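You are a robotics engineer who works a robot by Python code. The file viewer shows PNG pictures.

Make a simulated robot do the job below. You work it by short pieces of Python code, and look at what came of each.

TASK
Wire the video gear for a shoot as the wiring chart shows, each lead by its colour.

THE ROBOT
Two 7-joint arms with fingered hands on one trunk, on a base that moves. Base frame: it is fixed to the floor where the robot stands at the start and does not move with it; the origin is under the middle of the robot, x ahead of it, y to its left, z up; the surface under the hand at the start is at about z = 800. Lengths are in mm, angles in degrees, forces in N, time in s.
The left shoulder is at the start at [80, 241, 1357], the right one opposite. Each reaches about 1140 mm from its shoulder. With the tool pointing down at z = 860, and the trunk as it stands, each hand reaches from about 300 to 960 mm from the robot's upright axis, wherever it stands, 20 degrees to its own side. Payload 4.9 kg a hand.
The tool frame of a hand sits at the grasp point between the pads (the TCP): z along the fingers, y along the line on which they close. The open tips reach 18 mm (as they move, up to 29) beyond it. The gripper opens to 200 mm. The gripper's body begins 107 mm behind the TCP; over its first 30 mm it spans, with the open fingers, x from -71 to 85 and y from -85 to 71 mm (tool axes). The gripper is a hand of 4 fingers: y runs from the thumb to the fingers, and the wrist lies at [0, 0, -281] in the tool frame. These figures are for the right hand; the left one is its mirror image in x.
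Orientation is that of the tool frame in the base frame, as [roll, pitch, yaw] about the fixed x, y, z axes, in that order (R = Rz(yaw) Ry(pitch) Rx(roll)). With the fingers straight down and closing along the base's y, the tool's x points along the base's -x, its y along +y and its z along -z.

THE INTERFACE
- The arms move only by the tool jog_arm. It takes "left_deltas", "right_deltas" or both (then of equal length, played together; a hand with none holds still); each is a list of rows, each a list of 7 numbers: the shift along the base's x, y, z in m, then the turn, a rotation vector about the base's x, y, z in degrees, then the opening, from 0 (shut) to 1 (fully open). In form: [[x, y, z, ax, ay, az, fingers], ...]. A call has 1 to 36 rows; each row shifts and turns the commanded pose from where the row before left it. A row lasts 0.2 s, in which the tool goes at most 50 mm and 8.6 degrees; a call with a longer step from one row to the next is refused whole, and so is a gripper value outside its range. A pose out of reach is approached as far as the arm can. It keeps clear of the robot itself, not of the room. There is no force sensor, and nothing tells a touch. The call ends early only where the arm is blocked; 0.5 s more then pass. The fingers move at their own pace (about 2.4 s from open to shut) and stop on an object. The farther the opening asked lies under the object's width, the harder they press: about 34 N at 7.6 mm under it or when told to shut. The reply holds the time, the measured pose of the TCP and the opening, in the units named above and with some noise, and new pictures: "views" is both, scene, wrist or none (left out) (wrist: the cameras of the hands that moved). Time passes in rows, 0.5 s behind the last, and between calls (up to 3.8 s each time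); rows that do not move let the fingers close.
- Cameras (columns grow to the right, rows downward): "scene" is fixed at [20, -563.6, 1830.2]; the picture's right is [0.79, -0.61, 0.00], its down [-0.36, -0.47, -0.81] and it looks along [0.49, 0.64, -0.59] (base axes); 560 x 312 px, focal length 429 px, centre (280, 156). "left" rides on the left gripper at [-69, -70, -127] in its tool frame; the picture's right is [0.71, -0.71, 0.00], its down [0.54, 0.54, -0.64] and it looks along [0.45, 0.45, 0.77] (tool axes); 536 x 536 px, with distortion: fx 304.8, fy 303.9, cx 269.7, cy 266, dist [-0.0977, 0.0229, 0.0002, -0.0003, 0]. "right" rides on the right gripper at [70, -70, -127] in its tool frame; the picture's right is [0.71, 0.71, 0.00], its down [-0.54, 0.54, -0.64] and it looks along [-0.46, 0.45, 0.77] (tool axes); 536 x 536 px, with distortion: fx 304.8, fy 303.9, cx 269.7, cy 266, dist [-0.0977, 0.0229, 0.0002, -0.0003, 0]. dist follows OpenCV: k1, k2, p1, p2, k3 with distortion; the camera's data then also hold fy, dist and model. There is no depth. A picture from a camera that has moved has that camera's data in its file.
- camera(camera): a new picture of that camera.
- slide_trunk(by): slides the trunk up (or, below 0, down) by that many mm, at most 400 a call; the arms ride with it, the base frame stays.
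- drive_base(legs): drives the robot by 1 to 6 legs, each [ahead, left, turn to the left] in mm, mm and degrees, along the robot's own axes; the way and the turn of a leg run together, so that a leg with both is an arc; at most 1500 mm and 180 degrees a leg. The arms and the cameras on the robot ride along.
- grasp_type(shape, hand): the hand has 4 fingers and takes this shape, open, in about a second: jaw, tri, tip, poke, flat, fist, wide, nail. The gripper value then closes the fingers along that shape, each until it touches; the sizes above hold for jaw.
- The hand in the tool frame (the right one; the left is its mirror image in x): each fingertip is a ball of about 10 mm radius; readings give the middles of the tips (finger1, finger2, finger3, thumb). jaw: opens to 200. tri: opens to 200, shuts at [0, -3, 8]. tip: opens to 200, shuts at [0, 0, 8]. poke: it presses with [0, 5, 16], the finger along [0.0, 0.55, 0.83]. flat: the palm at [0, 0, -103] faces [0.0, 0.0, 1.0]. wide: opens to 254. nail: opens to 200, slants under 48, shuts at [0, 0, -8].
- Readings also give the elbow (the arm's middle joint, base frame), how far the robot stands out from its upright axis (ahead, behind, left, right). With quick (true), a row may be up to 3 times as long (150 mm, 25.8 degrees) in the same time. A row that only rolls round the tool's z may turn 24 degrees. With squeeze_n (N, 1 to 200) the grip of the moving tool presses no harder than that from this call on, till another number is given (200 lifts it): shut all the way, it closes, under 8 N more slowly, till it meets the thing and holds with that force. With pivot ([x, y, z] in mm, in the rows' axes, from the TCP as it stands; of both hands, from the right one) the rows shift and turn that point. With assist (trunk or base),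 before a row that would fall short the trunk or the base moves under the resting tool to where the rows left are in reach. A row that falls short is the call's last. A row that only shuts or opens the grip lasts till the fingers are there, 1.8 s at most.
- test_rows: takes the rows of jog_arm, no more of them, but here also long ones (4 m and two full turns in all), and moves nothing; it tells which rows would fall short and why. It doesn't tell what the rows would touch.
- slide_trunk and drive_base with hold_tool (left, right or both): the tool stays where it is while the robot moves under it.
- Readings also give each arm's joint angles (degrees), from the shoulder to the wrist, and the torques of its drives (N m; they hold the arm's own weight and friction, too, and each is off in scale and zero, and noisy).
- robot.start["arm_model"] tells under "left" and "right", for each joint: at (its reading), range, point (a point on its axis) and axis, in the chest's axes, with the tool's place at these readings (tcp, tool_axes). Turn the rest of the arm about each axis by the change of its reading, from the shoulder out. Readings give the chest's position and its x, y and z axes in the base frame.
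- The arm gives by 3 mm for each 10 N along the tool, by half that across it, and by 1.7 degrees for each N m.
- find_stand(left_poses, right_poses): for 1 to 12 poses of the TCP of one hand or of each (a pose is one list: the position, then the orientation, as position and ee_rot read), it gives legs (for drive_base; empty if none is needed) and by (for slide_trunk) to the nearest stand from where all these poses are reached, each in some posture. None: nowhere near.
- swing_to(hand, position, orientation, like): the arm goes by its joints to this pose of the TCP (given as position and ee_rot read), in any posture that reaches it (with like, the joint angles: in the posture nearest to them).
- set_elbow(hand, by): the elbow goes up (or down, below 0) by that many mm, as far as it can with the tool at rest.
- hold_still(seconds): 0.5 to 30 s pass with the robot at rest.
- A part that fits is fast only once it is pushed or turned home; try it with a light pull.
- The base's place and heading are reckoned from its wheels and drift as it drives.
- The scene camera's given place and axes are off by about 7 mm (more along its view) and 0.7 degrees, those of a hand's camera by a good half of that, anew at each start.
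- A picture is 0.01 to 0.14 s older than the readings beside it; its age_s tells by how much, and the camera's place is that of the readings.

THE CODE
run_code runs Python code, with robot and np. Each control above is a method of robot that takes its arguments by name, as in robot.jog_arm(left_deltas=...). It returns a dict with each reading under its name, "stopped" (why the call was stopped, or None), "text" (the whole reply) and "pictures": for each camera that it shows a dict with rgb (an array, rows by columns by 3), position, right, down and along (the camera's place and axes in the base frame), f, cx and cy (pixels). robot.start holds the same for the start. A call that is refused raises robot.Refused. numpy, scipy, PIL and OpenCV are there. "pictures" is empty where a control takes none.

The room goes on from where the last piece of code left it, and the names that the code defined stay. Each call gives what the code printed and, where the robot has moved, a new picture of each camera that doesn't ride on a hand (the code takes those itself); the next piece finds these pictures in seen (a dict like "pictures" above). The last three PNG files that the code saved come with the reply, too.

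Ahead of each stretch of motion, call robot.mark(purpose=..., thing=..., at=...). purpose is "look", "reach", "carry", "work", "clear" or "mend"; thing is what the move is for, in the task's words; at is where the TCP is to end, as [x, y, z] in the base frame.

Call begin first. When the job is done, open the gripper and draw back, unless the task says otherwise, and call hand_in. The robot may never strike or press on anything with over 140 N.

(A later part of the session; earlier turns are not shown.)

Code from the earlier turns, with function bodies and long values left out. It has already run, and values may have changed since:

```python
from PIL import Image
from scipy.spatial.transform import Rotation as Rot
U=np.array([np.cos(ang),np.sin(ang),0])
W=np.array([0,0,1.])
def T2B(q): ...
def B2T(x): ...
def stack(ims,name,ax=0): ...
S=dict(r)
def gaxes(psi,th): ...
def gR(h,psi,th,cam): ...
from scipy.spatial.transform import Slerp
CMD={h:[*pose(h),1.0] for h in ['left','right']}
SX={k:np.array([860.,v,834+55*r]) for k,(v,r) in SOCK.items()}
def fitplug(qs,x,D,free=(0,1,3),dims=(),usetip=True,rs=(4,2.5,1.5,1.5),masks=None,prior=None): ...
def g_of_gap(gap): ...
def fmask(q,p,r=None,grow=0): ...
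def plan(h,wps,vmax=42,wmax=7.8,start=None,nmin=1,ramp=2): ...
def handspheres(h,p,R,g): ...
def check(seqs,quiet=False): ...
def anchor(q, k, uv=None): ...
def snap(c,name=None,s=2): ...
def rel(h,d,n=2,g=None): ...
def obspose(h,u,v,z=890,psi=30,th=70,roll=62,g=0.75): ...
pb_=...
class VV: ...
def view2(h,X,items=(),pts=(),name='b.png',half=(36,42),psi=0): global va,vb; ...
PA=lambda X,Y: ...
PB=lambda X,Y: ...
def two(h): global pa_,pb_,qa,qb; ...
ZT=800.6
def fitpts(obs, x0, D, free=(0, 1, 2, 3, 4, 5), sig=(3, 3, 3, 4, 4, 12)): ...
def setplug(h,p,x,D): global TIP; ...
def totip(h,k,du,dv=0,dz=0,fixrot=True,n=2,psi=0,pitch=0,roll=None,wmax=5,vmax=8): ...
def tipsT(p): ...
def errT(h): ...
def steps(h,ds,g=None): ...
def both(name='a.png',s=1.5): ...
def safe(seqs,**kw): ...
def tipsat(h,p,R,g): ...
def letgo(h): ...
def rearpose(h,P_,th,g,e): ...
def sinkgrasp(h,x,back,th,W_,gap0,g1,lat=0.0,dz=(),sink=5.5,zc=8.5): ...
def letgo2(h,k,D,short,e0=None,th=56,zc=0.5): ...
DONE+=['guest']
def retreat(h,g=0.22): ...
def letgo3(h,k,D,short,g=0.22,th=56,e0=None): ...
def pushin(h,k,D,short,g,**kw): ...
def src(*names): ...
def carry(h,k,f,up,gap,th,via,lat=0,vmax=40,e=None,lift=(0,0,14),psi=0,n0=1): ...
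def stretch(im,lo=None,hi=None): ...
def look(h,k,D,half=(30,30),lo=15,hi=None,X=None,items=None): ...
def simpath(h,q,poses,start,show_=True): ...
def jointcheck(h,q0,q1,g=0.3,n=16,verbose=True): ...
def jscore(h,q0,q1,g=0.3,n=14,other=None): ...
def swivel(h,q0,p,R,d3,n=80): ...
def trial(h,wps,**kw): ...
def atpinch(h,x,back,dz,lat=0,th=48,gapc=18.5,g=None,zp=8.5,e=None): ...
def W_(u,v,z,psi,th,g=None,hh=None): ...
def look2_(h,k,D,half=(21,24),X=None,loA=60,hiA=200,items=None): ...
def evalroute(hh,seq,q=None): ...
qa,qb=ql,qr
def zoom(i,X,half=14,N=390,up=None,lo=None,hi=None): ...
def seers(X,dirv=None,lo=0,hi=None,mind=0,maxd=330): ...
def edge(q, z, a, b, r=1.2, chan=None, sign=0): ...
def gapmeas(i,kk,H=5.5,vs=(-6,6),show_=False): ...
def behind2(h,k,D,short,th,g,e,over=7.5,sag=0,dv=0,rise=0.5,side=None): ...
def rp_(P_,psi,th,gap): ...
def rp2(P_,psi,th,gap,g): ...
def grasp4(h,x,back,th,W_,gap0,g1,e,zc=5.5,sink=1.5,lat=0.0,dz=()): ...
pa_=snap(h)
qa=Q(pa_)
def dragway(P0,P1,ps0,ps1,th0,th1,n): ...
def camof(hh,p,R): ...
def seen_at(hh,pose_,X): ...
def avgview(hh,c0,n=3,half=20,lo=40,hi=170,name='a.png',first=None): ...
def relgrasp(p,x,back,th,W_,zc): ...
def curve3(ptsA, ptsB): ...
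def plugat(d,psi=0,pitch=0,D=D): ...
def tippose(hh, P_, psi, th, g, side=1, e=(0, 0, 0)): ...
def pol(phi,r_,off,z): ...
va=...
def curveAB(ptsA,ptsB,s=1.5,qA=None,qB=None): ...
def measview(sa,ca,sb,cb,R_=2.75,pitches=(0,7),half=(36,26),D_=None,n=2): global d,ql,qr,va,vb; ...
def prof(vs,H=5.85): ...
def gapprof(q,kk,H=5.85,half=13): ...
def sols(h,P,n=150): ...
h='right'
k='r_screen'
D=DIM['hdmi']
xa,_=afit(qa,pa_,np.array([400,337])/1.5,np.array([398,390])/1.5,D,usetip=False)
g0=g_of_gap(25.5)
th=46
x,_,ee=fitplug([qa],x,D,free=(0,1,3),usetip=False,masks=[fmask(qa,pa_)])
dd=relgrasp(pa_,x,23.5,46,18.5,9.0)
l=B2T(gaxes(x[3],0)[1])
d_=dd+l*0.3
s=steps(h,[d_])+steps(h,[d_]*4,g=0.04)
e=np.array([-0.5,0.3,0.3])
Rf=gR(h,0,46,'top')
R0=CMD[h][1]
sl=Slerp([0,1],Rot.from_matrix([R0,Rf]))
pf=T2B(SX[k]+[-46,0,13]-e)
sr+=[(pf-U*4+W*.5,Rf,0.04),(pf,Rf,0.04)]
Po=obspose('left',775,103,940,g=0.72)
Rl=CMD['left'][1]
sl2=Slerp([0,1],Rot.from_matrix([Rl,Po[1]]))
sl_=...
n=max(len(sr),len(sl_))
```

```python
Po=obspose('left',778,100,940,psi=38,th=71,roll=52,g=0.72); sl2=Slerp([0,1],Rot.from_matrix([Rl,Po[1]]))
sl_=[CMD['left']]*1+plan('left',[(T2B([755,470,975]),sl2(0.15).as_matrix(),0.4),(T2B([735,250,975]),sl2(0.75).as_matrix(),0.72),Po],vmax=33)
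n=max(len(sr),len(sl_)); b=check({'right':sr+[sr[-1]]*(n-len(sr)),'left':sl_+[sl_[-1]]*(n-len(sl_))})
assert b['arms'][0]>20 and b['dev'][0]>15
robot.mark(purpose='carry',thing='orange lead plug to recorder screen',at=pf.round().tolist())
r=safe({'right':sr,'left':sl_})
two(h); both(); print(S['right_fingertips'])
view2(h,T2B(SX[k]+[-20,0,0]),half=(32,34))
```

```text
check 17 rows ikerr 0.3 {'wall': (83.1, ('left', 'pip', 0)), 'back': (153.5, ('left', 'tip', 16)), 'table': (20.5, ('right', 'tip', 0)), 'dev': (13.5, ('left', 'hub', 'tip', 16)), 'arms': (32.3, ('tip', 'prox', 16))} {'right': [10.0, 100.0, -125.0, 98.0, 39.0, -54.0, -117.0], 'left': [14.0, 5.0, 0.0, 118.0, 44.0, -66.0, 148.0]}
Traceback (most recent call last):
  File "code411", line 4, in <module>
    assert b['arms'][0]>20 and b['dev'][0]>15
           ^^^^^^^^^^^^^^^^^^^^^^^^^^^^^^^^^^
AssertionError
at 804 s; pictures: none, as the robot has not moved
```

```python
def plugclear(hh,seq,skip=()):
    best=(999,)
    keys=[a for a in SX if (a in DONE or (a=='m_power')) and a not in skip]
    pts=np.array([SX[a]+[-d_,0,-max(d_-40,0)*0.6] for a in keys for d_ in (5,15,25,35,45,60)]); rad=np.tile([10,10,10,4,3,3],len(keys))
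    for i,(p,R,g) in enumerate(seq):
        nm,X,r_=handspheres(hh,p,R,g); d_=np.linalg.norm(B2T(X)[:,None]-pts[None],axis=2)-r_[:,None]-rad[None]; j=np.unravel_index(d_.argmin(),d_.shape)
        if d_.min()<best[0]: best=(round(d_.min(),1),nm[j[0]],keys[j[1]//6],i)
    return best
for u_,v_,z_,ps,ro in [(778,100,940,38,52),(768,108,942,38,52),(768,108,950,34,58),(765,112,955,34,58)]:
    Po=obspose('left',u_,v_,z_,psi=ps,th=71,roll=ro,g=0.72); sl2=Slerp([0,1],Rot.from_matrix([Rl,Po[1]]))
    sl_=[CMD['left']]*1+plan('left',[(T2B([755,470,975]),sl2(0.15).as_matrix(),0.4),(T2B([725,250,980]),sl2(0.75).as_matrix(),0.72),Po],vmax=33)
    n=max(len(sr),len(sl_)); b=check({'right':sr+[sr[-1]]*(n-len(sr)),'left':sl_+[sl_[-1]]*(n-len(sl_))})
    print(plugclear('left',sl_[2:]))
print(plugclear('right',sr)); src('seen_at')
```

```text
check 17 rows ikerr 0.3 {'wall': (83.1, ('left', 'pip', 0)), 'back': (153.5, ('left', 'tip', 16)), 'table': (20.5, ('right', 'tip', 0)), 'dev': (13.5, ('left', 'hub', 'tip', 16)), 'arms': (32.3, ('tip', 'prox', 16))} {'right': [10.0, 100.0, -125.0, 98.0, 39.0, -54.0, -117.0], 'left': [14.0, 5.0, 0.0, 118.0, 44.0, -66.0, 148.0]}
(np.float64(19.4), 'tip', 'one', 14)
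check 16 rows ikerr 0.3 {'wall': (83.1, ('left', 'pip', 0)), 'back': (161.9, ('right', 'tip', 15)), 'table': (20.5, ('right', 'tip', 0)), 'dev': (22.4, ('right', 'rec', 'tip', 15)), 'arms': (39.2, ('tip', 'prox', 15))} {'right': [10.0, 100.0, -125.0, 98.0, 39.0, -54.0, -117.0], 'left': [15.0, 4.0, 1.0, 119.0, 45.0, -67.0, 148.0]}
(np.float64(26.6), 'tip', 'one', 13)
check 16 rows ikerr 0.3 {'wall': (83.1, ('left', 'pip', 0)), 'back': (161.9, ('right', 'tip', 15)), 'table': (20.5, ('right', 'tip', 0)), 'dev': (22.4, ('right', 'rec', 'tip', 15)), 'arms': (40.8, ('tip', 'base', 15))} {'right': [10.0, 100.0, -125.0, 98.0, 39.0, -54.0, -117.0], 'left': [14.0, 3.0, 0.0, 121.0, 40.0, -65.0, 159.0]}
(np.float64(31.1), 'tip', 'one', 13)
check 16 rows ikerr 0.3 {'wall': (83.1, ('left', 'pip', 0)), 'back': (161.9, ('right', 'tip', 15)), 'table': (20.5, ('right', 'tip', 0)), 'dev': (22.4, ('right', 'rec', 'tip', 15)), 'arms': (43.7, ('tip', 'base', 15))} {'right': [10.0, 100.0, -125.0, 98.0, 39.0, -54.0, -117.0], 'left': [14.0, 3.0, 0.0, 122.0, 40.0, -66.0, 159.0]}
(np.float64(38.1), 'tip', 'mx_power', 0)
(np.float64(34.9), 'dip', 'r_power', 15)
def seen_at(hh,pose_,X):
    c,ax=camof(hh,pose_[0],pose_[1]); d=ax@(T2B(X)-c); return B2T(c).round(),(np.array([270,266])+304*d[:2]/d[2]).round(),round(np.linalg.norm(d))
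at 804 s; pictures: none, as the robot has not moved
```

```python
Po=obspose('left',768,104,940,psi=37,th=71,roll=54,g=0.72); sl2=Slerp([0,1],Rot.from_matrix([Rl,Po[1]]))
print(seen_at('left',Po,SX[k]))
sl_=[CMD['left']]*1+plan('left',[(T2B([755,470,975]),sl2(0.15).as_matrix(),0.4),(T2B([725,250,980]),sl2(0.75).as_matrix(),0.72),Po],vmax=33)
robot.mark(purpose='carry',thing='orange lead plug to recorder screen',at=pf.round().tolist())
r=safe({'right':sr,'left':sl_})
two(h); both(); print(S['right_fingertips'])
view2(h,T2B(SX[k]+[-20,0,0]),half=(32,34))
```

```text
(array([ 735.,  228., 1037.]), array([322., 197.]), 345)
16 rows {}
right T [809.6 -63.6 907.8] err [-0.9 -0.9 -0.1] rerr [-0.03 -0.01  0.31] gap 25.2 q [11.3, 99.8, -123.8, 99.1, 38.7, -55.4, -117.8] elbowT [ 465. -379. 1338.] t 807.5 stop None
left T [764.1 105.2 940.4] err [-3.9  1.2  0.4] rerr [ 0.08  0.28 -0.09] gap 142.4 q [13.3, 3.1, 2.0, 120.9, 43.9, -66.7, 151.4] elbowT [185. 228. 837.] t 807.5 stop None
[[9.8, 1.1, 2.1], [6.5, 17.4, 4.8], [-16.7, -6.7, 4.8], [0.2, -11.4, 2.9]]
at 808 s; pictures: scene, a.png, b.png
```

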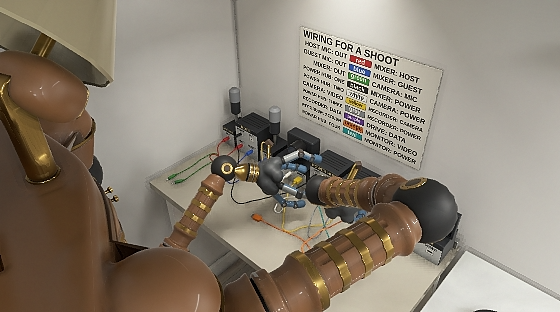

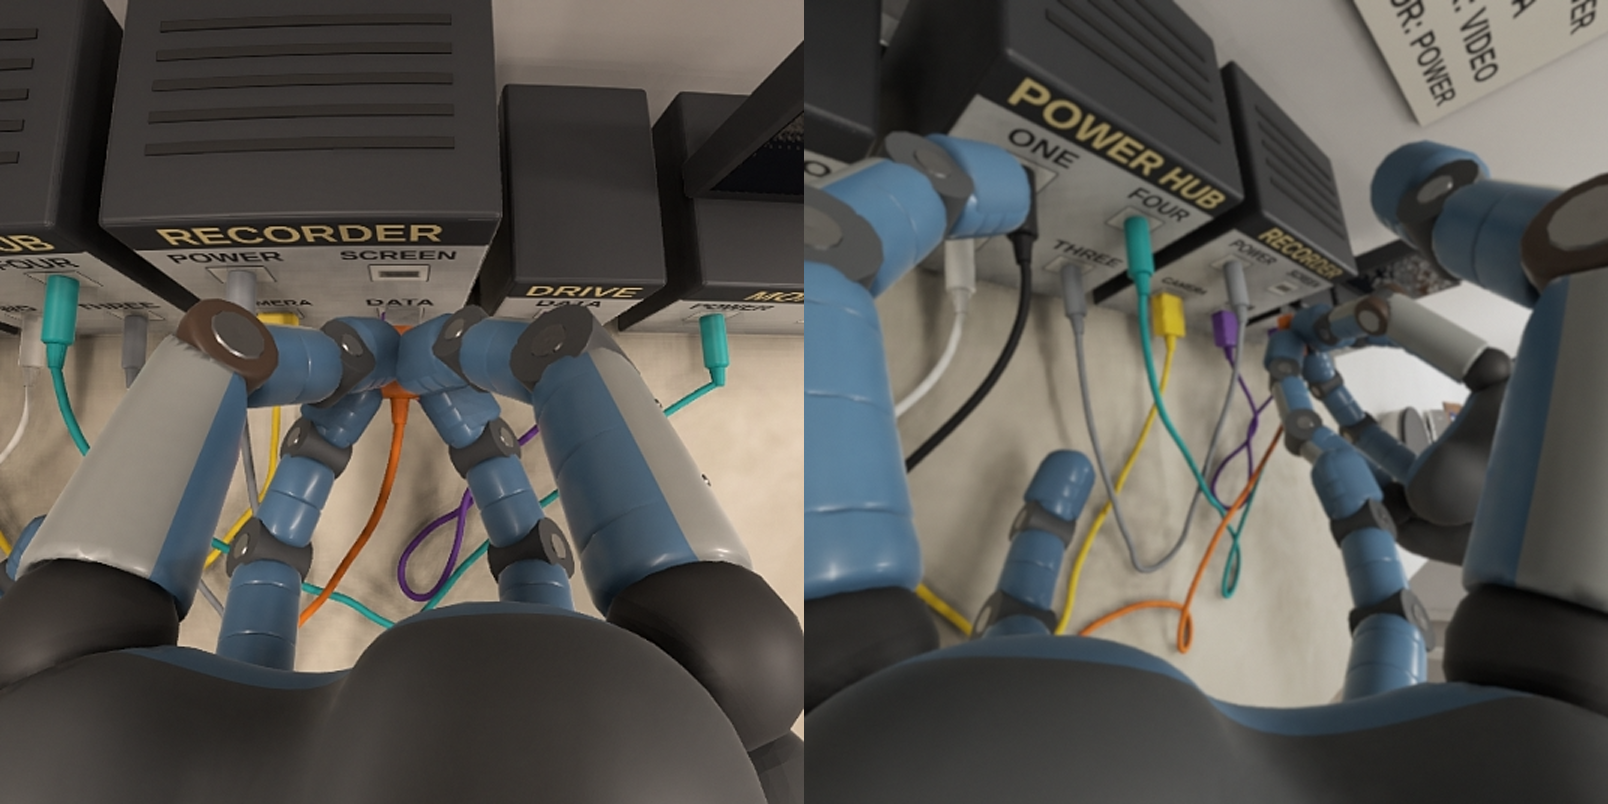

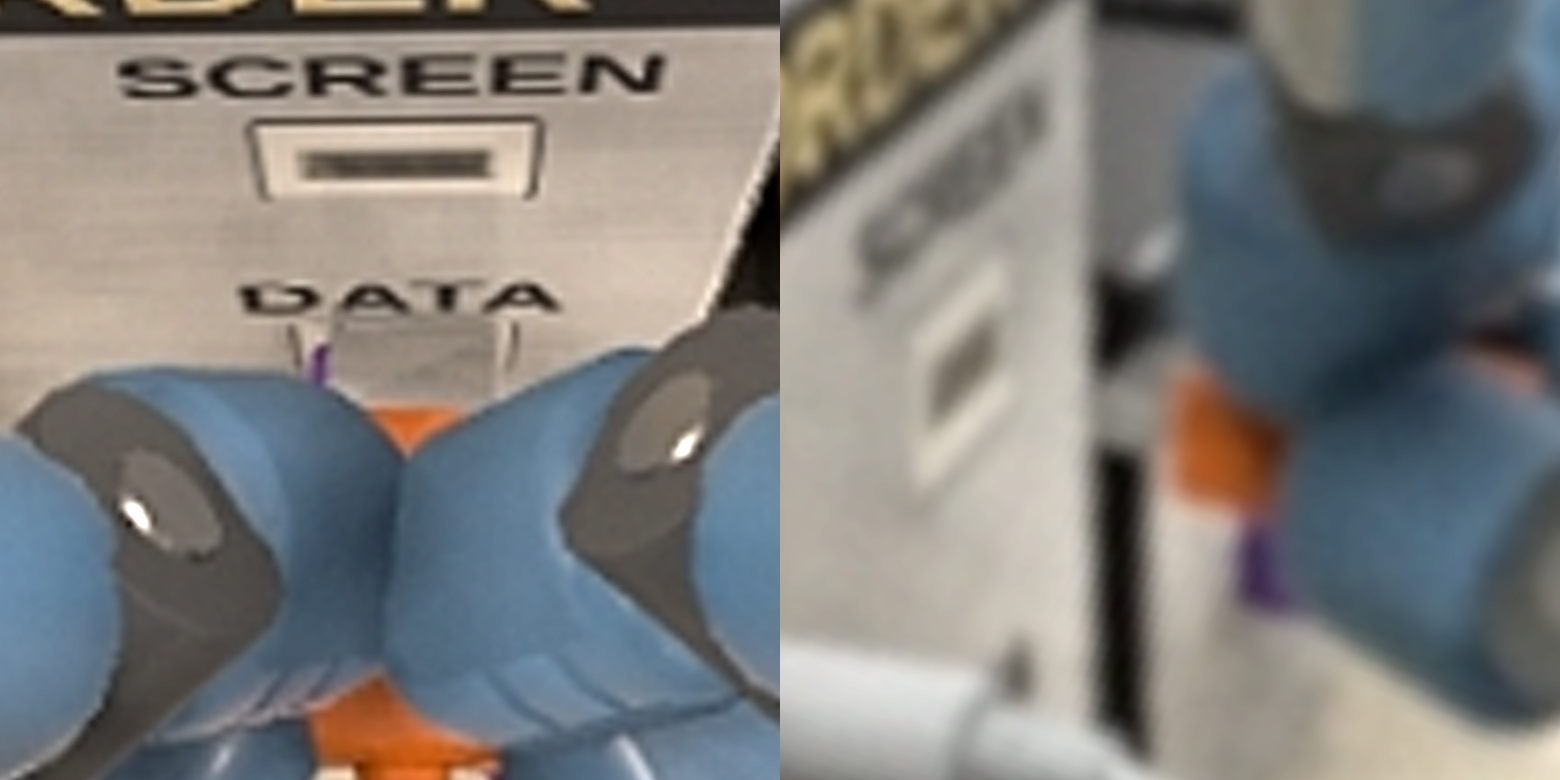

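```python
ql=anchor(qa,k,PA(398,162)); qr=anchor(qb,k,PB(963,373))
qr['rgb']=np.mean([snap('left')['rgb'].astype(float) for _ in range(3)]+[pb_['rgb'].astype(float)],0).astype(np.uint8)
va=VV(ql,T2B(SX[k]+[-34,-1,0]),26,up=gaxes(0,0)[0]); vb=VV(qr,T2B(SX[k]+[-24,0,0]),20)
stack([va.img(),vb.img()],'a.png',1)
```

```text
anchor r_screen [-1.12 -0.02] 1.0
anchor r_screen [ 1.06 -0.8 ] 1.0
at 810 s; pictures: a.png
```

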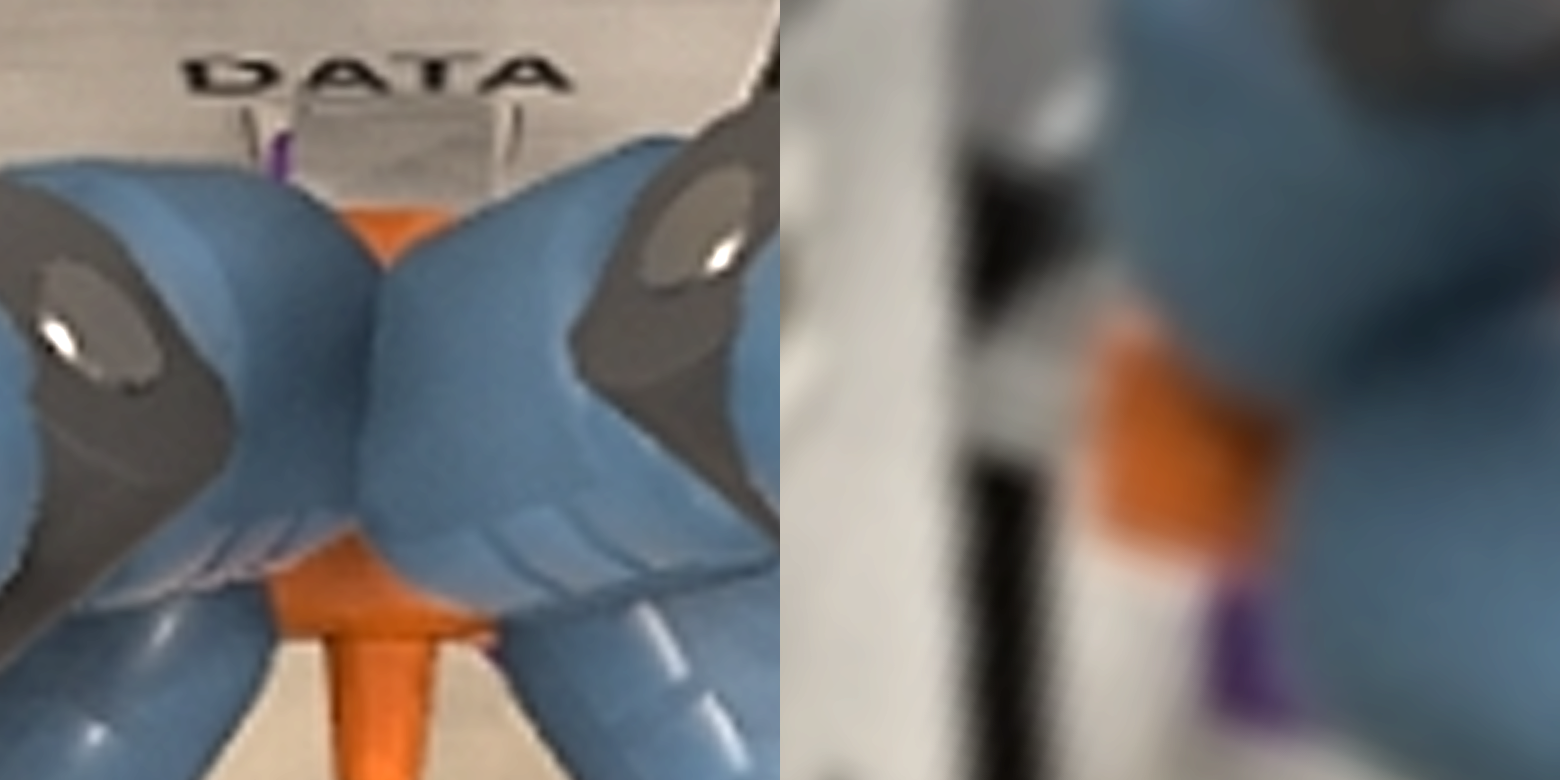

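```python
tL,tW,tH,L_,Wd,Hh=D['tL'],D['tW'],D['tH'],D['L'],D['W'],D['H']
obs=[(ql,PA(297,97),[tL,tW/2,tH/2]),(ql,PA(497,97),[tL,-tW/2,tH/2]),(ql,PA(390,208),[0,0,Hh/2],np.array([0,1,0.])),
     (ql,PA(382,640),[-L_,0,0],np.array([1,0,0.])),(ql,PA(380,770),[-L_-9,0,0],np.array([1,0,0.])),(ql,PA(300,636),[-L_,5,Hh/2],np.array([0,1,0.])),
     (qr,PB(1102,342),[0,Wd/2,Hh/2]),(qr,PB(1090,540),[0,Wd/2,-Hh/2]),(qr,PB(1200,570),[-6,Wd/2,-Hh/2],np.array([1,0,0.])),
     (qr,PB(1000,460),[7,tW/2,-tH/2],np.array([1,0,0.])),(qr,PB(1050,285),[tL,-2,tH/2],np.array([0,1,0.]))]
x0=np.r_[SX[k]+[-24,-1,0],0,0,0]
xf=fitpts(obs,x0,D); print((xf-np.r_[SX[k],0,0,0]).round(1))
stack([va.img([(xf,D)]),vb.img([(xf,D)])],'a.png',1)
```

```text
res px [-0.5 -0.9  0.1  0.1  1.8 -0.1 -0.1 -1.5  0.   0.4 -0.3  0.6 -0.1 -0.5 -0.3] sd [0.2 0.1 0.3 0.3 1.3 2.3]
[-23.8  -1.   -0.5  -1.    1.1   6. ]
at 810 s; pictures: a.png
```

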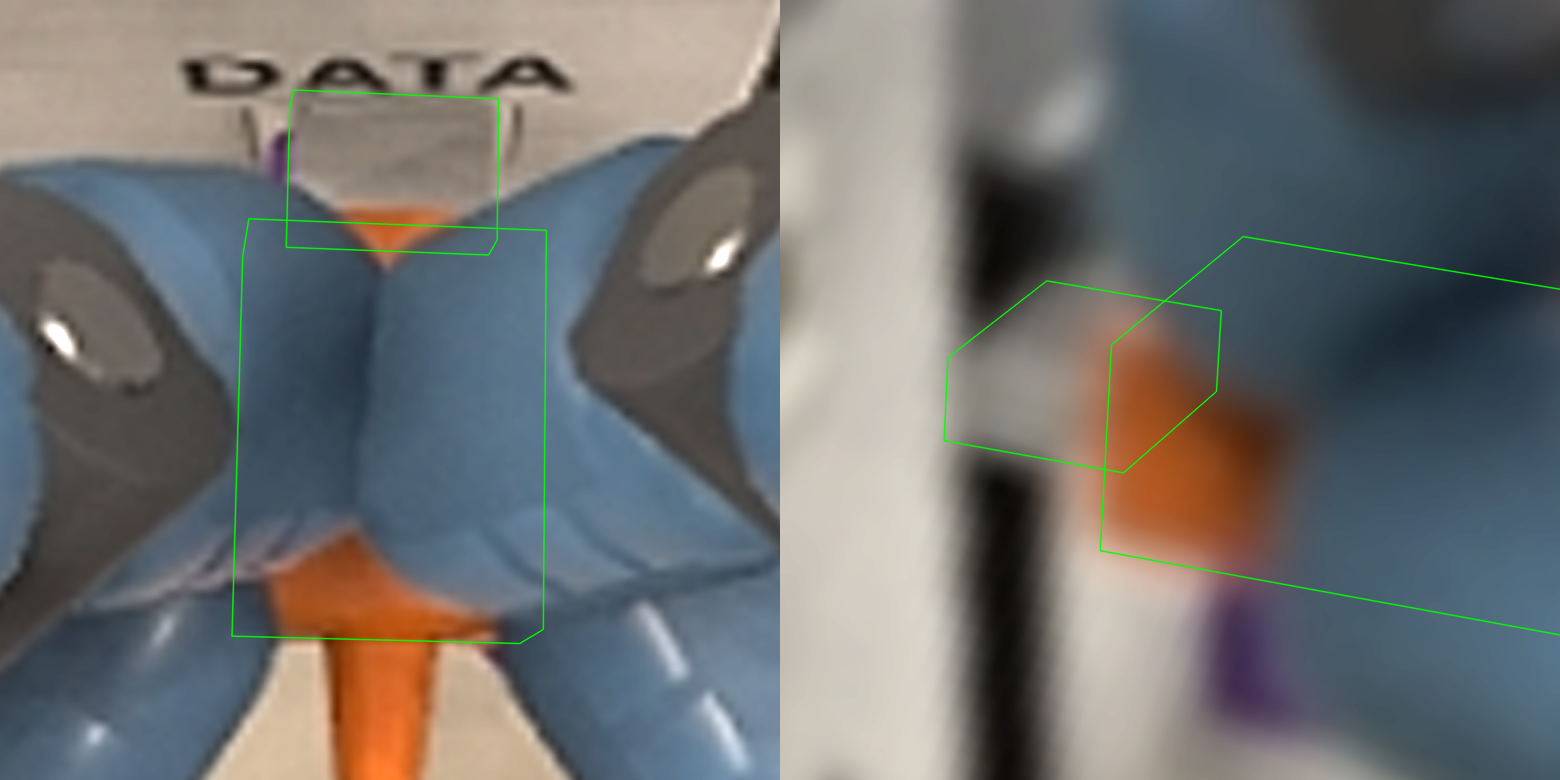

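```python
Do=dict(D,tL=9.0,L=27.0); tL,L_=9.0,27.0
ey=np.array([0,1,0.]); ex=np.array([1,0,0.])
obs=[(ql,PA(296,97),[tL,tW/2,tH/2]),(ql,PA(498,98),[tL,-tW/2,tH/2]),(ql,PA(345,208),[0,3,Hh/2],ey),(ql,PA(450,208),[0,-3,Hh/2],ey),
     (ql,PA(382,640),[-L_,0,0],ex),(ql,PA(380,770),[-L_-9,0,0],ex),(ql,PA(295,639),[-L_,6,-Hh/2],ey),(ql,PA(460,640),[-L_,-5,-Hh/2],ey),
     (qr,PB(1102,342),[0,Wd/2,Hh/2]),(qr,PB(1090,540),[0,Wd/2,-Hh/2]),(qr,PB(1200,570),[-6,Wd/2,-Hh/2],ex),
     (qr,PB(1000,460),[7,tW/2,-tH/2],ex),(qr,PB(1030,298),[tL,-2,tH/2],ey)]
xf=fitpts(obs,x0,Do,sig=(3,3,3,4,4,5)); print((xf-np.r_[SX[k],0,0,0]).round(1))
stack([va.img([(xf,Do)]),vb.img([(xf,Do)])],'a.png',1)
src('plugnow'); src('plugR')
```

```text
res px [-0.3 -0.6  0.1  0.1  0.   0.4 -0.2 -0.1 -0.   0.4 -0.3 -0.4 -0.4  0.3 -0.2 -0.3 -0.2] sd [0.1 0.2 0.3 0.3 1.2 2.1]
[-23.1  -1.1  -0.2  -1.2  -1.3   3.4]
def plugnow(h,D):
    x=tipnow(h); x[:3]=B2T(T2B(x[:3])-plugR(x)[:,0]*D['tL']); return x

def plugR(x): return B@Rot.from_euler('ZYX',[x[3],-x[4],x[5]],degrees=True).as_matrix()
at 810 s; pictures: a.png
```

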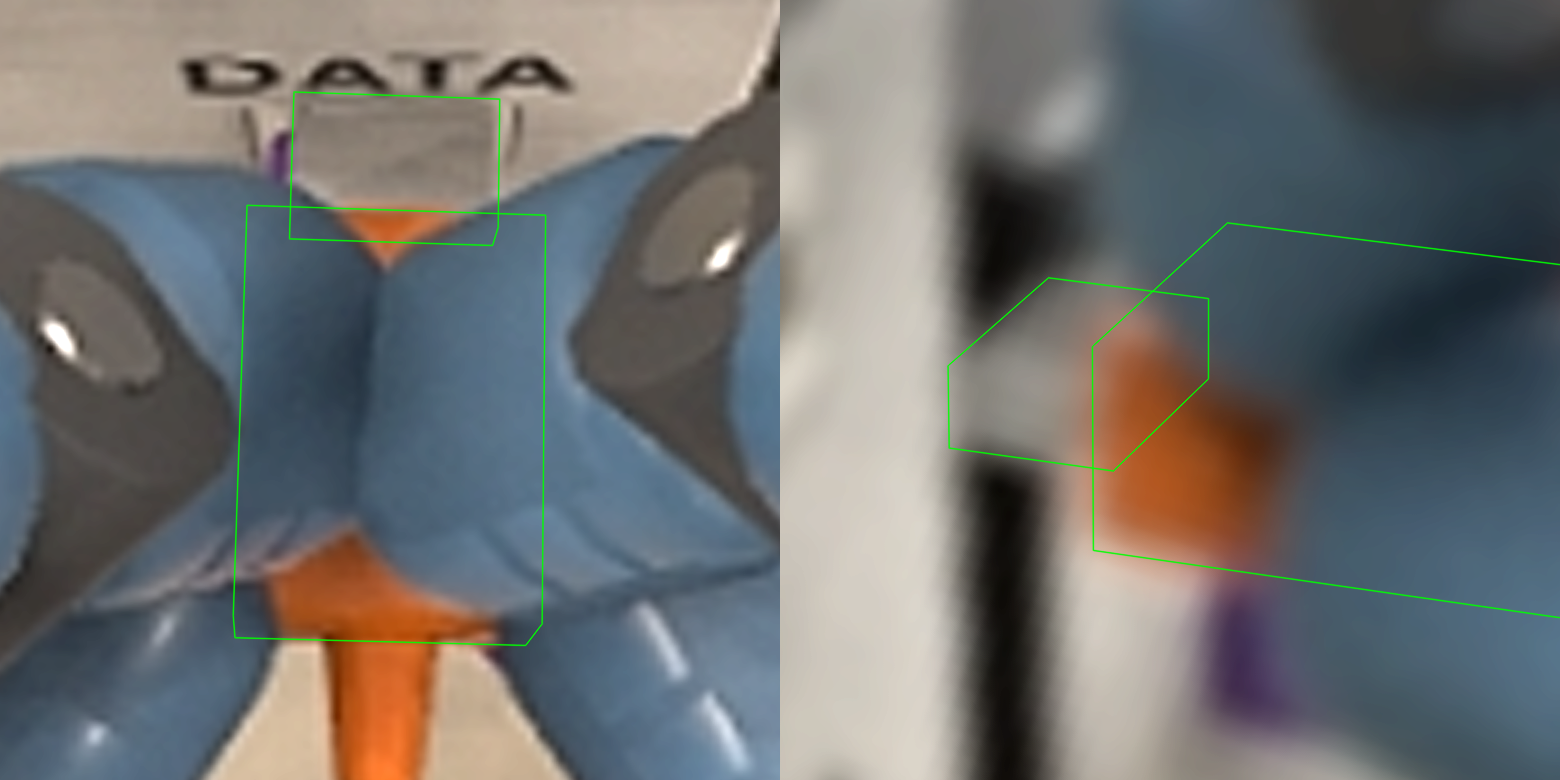

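```python
D=Do
xf2=xf.copy(); xf2[3:]=[-0.9,0.5,0.5]
setplug(h,pa_,xf2,D)
robot.mark(purpose='carry',thing='orange lead plug to recorder screen',at=T2B(SX[k]+[-35,0,13]).round().tolist())
r=safe({h:totip(h,k,-2.6,roll=0,n=3)})
look2_(h,k,D,half=(19,19))
```

```text
3 rows {}
right T [820.7 -61.6 908.6] err [-1.4  0.2  0.2] rerr [ 0.12 -0.02 -0.15] gap 25.2 q [10.7, 99.9, -123.9, 96.9, 40.3, -53.9, -119.9] elbowT [ 467. -376. 1340.] t 811.0 stop None
[[9.8, 1.1, 2.1], [6.5, 17.4, 4.8], [-16.7, -6.7, 4.8], [0.2, -11.4, 2.9]] [-3.1  0.9  0.4 -0.5  0.   0.1]
at 811 s; pictures: scene, a.png, b.png
```

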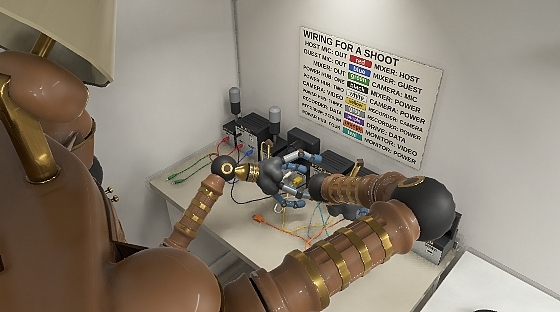

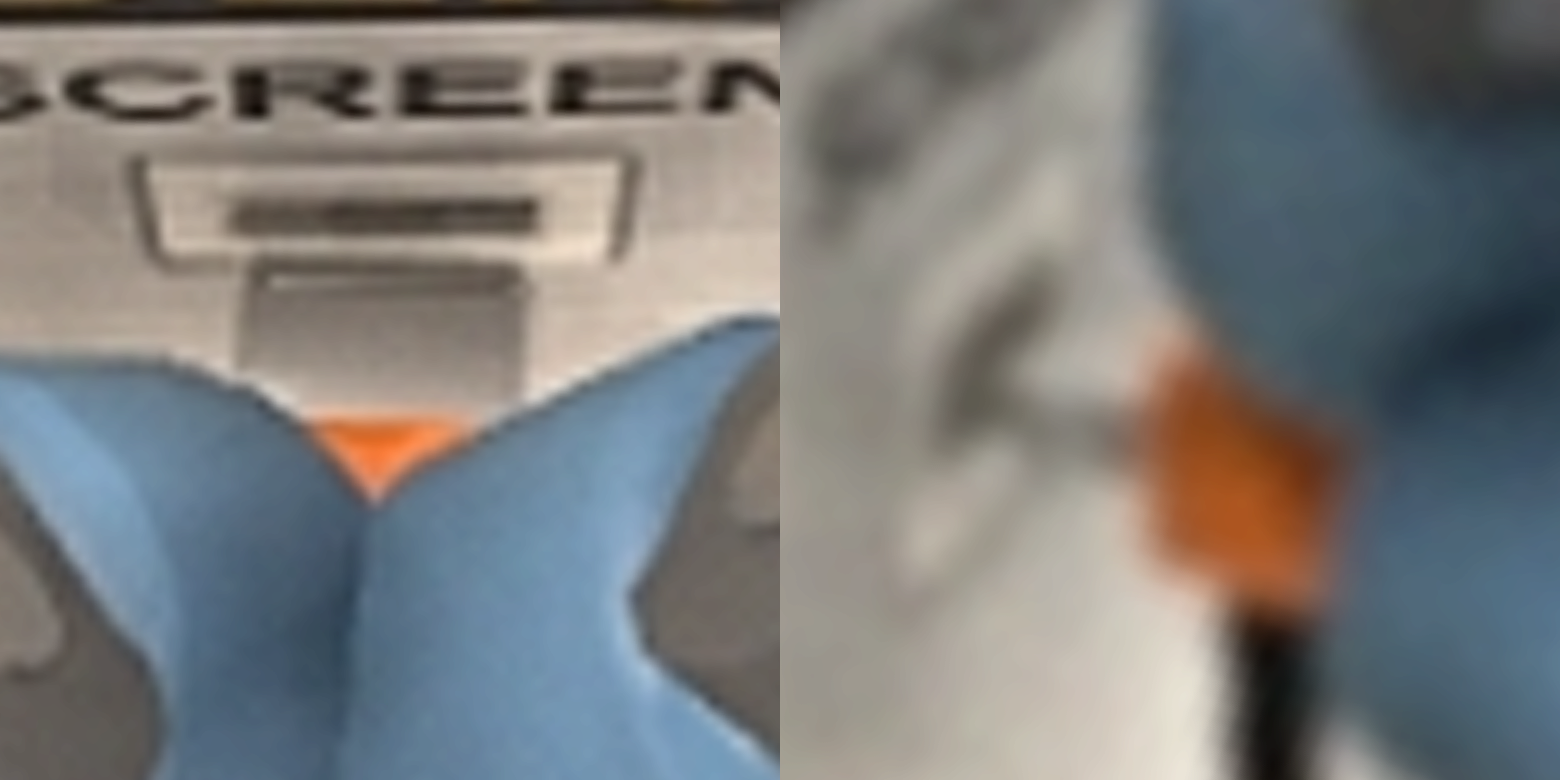

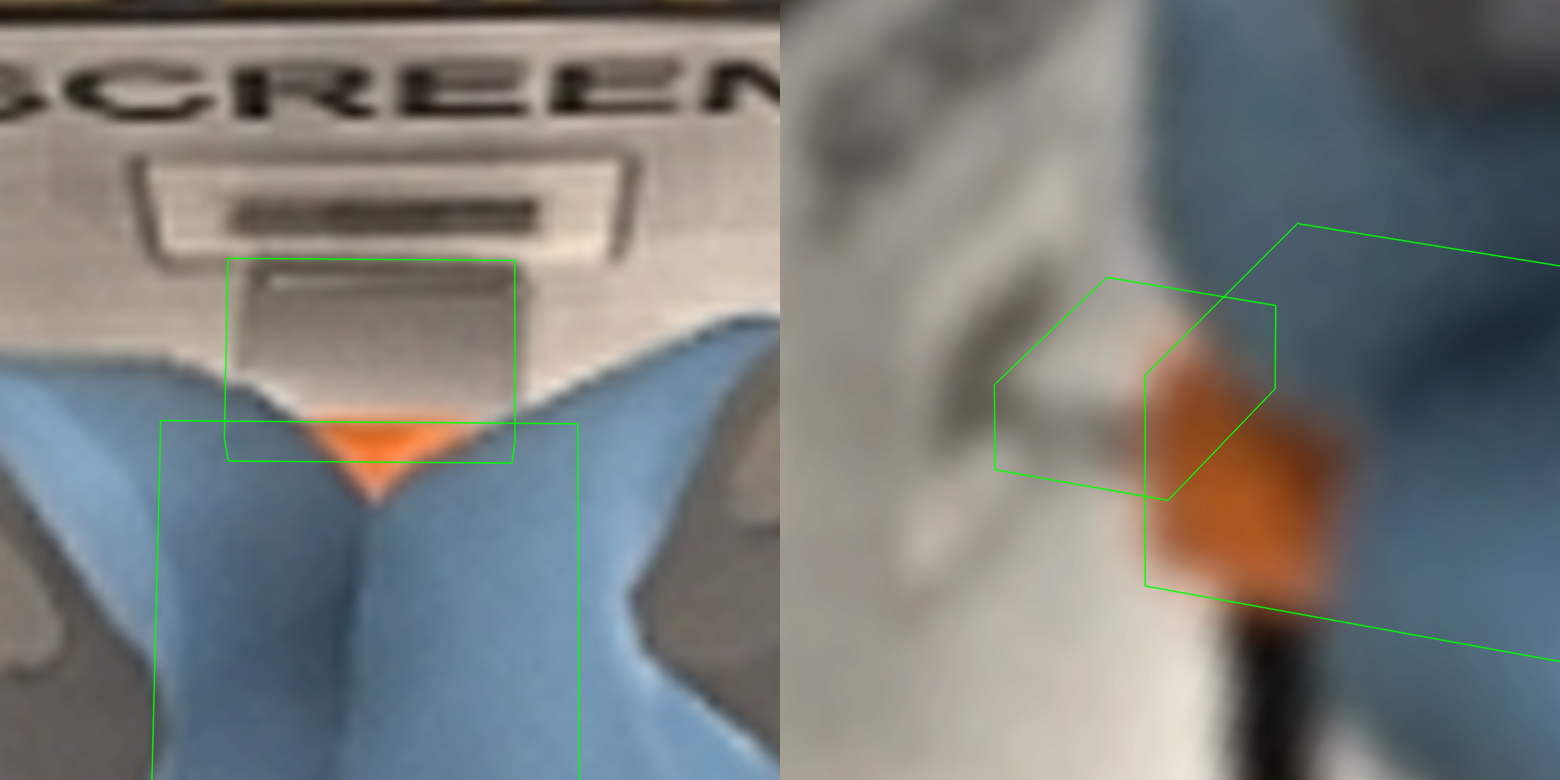

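```python
av=np.mean([snap('left')['rgb'].astype(float) for _ in range(4)]+[pb_['rgb'].astype(float)],0)
qb2=dict(qb); qb2['rgb']=av.astype(np.uint8)
vb=VV(qb2,T2B(SX[k]+[-9,0,0]),19)
g=vb.img(gain=False); print(np.percentile(g,[10,50,90]))
ql=anchor(qa,k,PA(385,216)); qr=anchor(qb2,k,PB(995,350))
vb3=VV(qr,T2B(SX[k]+[-9,0,0]),19)
its=[(np.r_[SX[k]+[-12.2,0,0],0,0,0],D),(np.r_[SX[k]+[0,0,0],0,0,0],dict(D,L=0.01,W=24,H=18.6,tL=0.01,tW=15,tH=5.5))]
g3=vb3.img(gain=False)
stack([stretch(g3,np.percentile(g3,25),np.percentile(g3,99)),stretch(vb3.img(its,gain=False),np.percentile(g3,25),np.percentile(g3,99))],'a.png',1)
```

```text
[34. 64. 97.]
anchor r_screen [ 0.41 -0.17] 1.0
anchor r_screen [-0.42  0.42] 1.0
at 814 s; pictures: a.png
```

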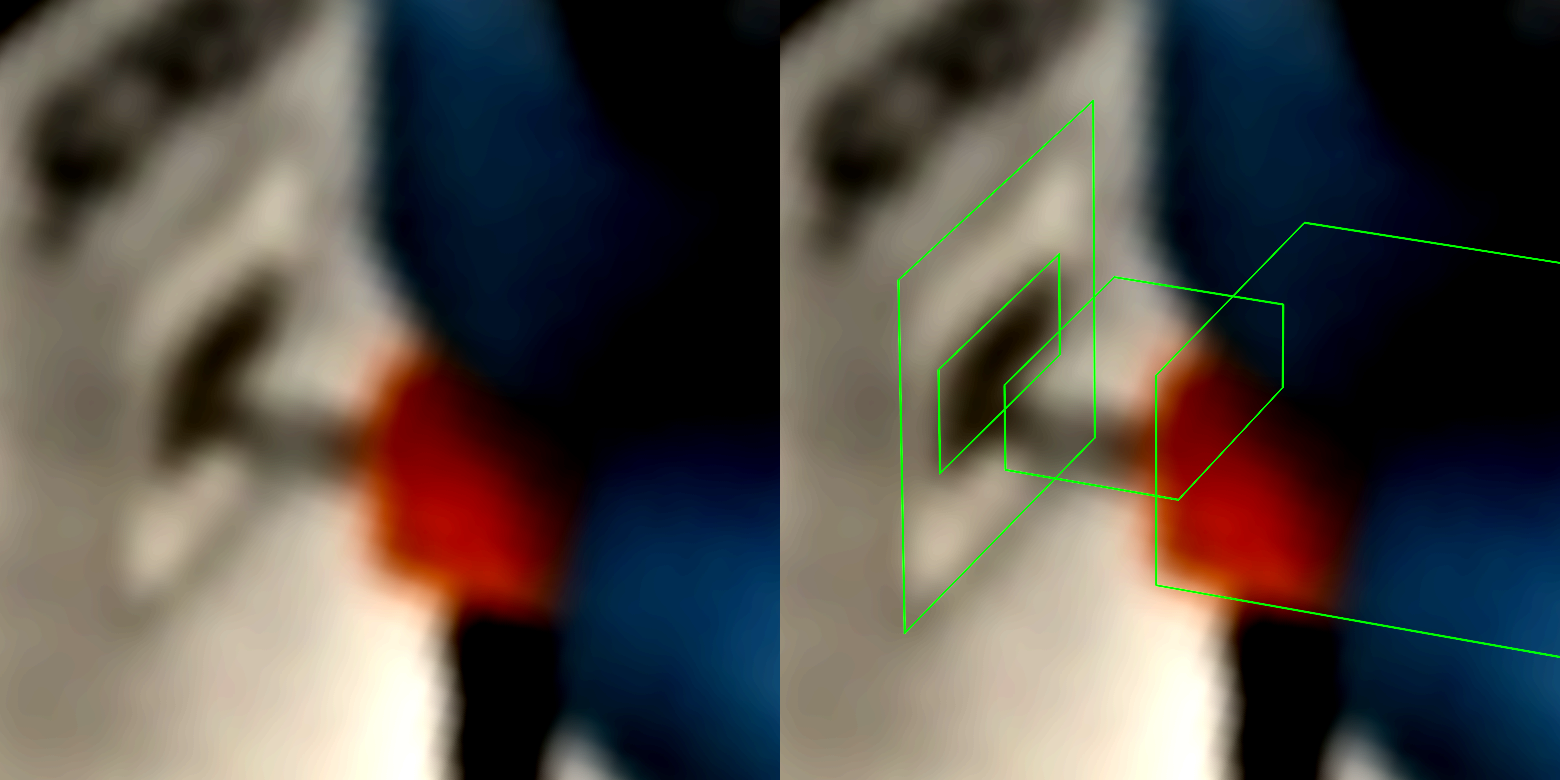

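```python
robot.mark(purpose='work',thing='orange lead plug into recorder screen',at=T2B(SX[k]+[-23,0,13]).round().tolist())
r=safe({h:steps(h,[(2,-0.1,0.2),(4.2,-0.2,0.2),(6.5,-0.3,0.2),(9,-0.4,0.2)])})
look2_(h,k,D,half=(19,19),items=[])
print(errT(h))
```

```text
4 rows {'dev': (1.6, ('right', 'rec', 'tip', 3))}
right T [827.6 -61.7 907.9] err [-3.5  0.6 -0.7] rerr [ 0.25 -0.03  0.  ] gap 25.8 q [10.1, 100.2, -124.6, 95.6, 41.2, -52.6, -120.3] elbowT [ 470. -369. 1343.] t 814.9 stop None
[[8.9, 1.5, -0.1], [6.5, 17.4, 4.8], [-16.7, -6.7, 4.8], [-0.3, -11.3, 1.6]] [ 3.8  1.  -0.3 -0.3  0.   0.3]
[-3.51786385  0.57293648 -0.66290373]
at 815 s; pictures: scene, a.png, b.png
```

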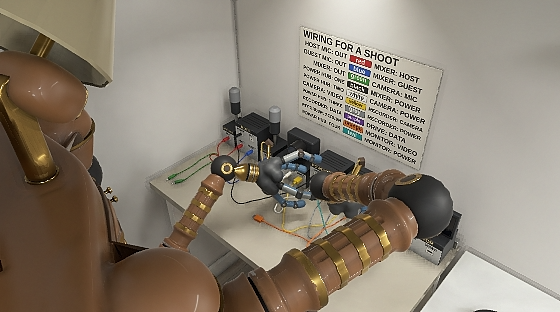

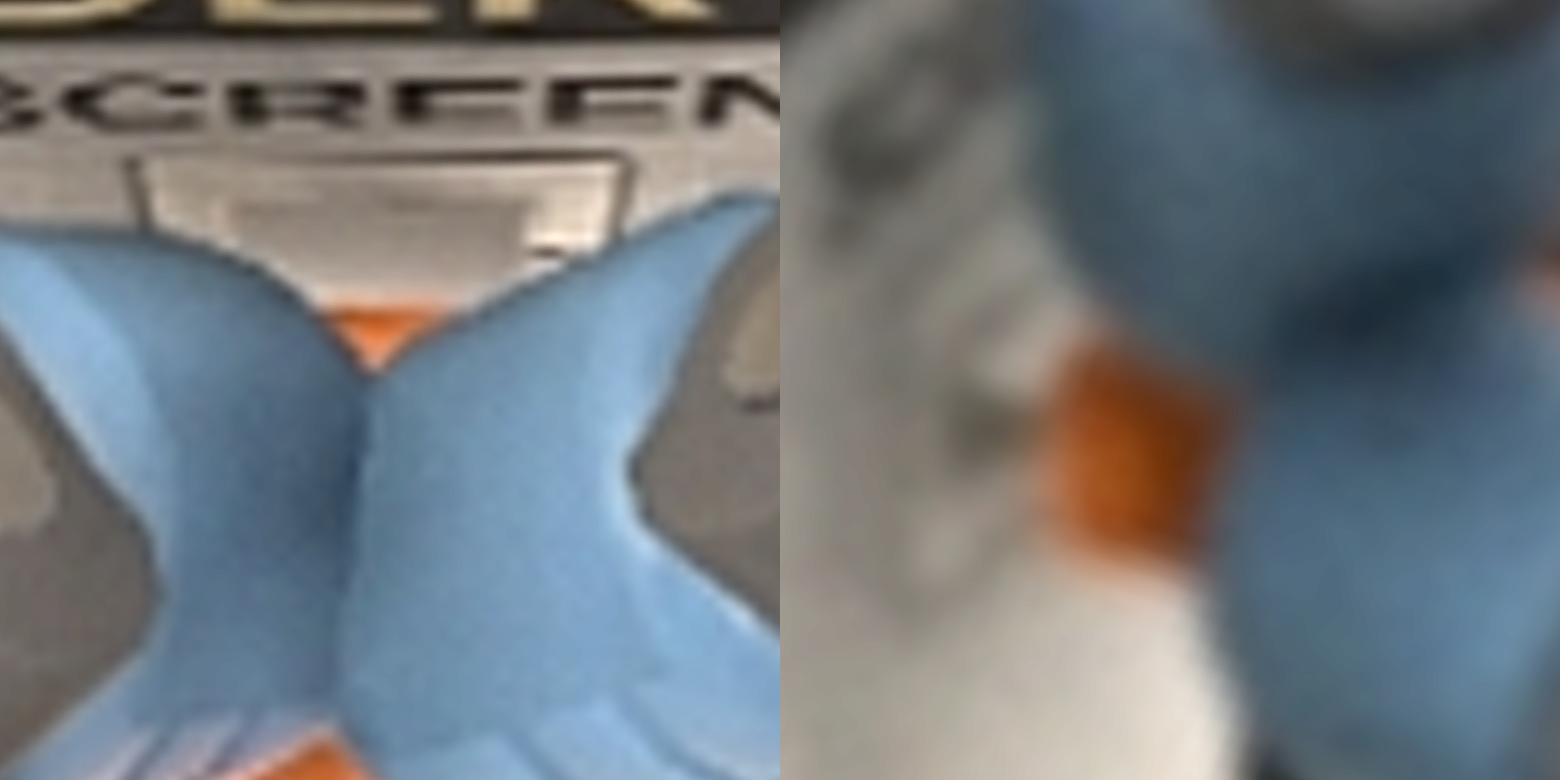

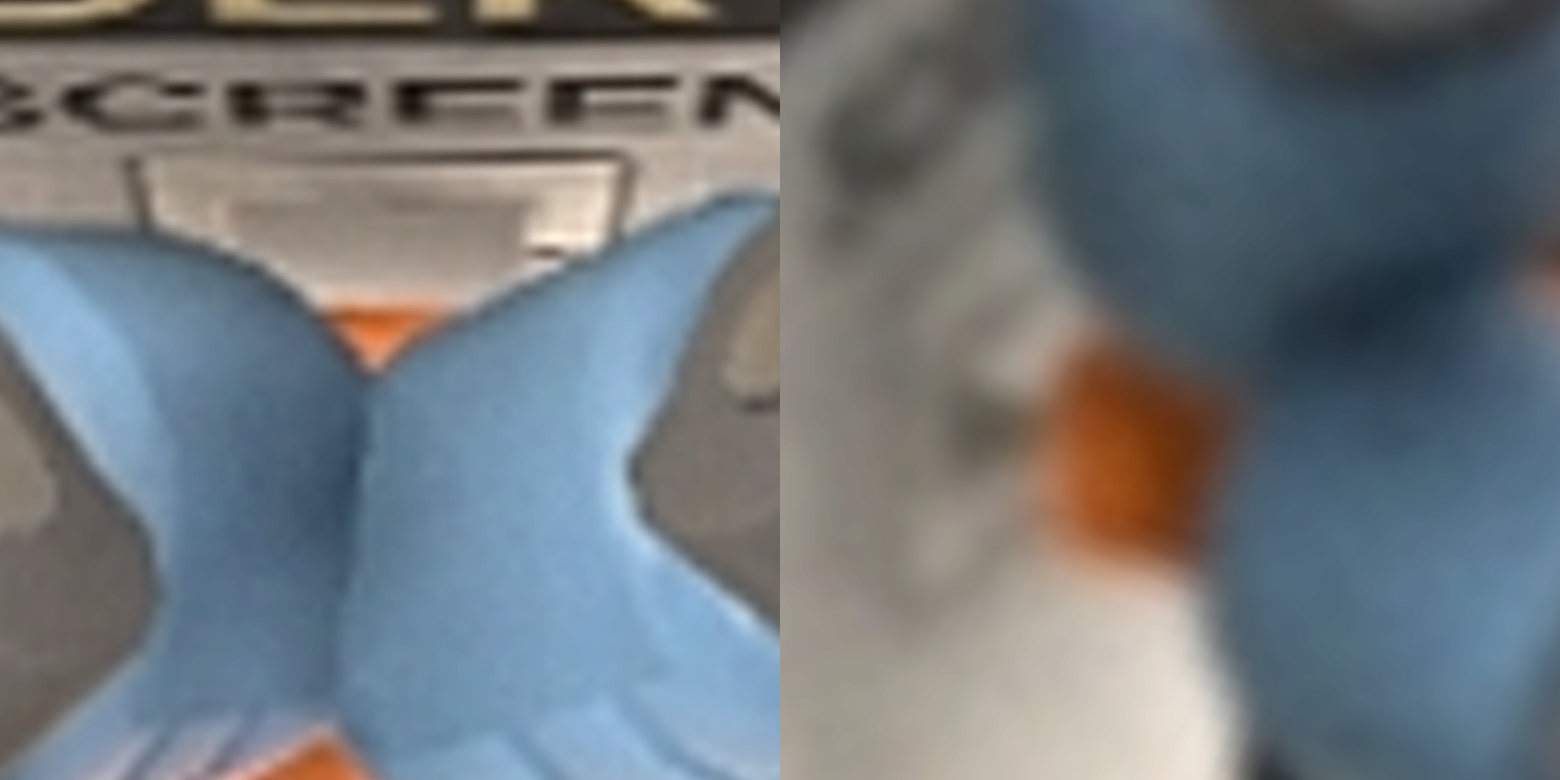

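```python
r=safe({h:steps(h,[(2,-0.3,0.3),(4,-0.6,0.6),(6,-0.8,0.8)])})
two(h); view2(h,T2B(SX[k]+[-9,0,0]),half=(19,19)); print(S['right_fingertips'],errT(h))
```

```text
3 rows {'dev': (-4.4, ('right', 'rec', 'tip', 2))}
right T [832.5 -62.1 910.7] err [-4.6  0.9  1.3] rerr [0.05 0.25 0.1 ] gap 26.2 q [9.9, 100.3, -124.5, 94.7, 42.0, -51.9, -121.3] elbowT [ 465. -368. 1341.] t 818.3 stop None
[[8.9, 1.5, -0.1], [7.5, 17.7, 4.6], [-16.7, -6.7, 4.8], [-0.3, -11.3, 1.6]] [-4.62128135  0.9330731   1.33709627]
at 819 s; pictures: scene, b.png
```

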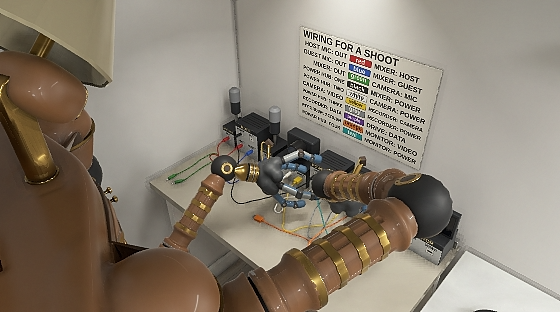

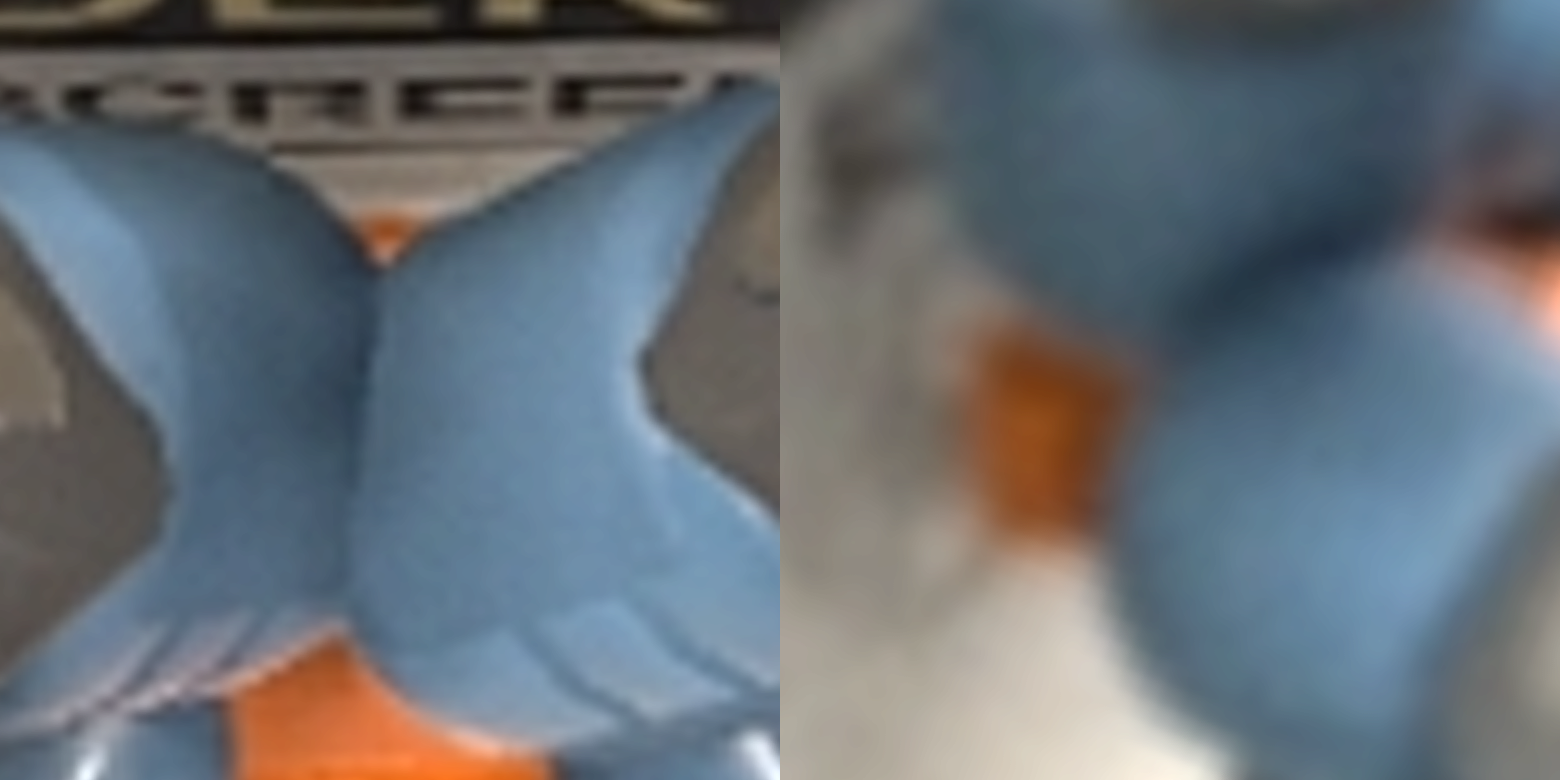

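```python
r=safe({h:steps(h,[(2,-0.3,0.0),(4,-0.6,0.0),(5.5,-0.8,0.0)])})
two(h); view2(h,T2B(SX[k]+[-9,0,0]),half=(19,19)); print(S['right_fingertips'],errT(h))
```

```text
3 rows {'dev': (-9.9, ('right', 'rec', 'tip', 2))}
right T [835.2 -63.4 909.2] err [-7.4  0.5 -0.2] rerr [0.08 0.38 0.05] gap 26.0 q [9.8, 100.1, -124.6, 93.9, 42.4, -51.4, -121.8] elbowT [ 469. -369. 1341.] t 821.5 stop None
[[8.9, 1.5, -0.1], [5.1, 18.4, 5.3], [-16.7, -6.7, 4.8], [-0.3, -11.3, 1.6]] [-7.39976605  0.45113923 -0.16290373]
at 822 s; pictures: scene, b.png
```

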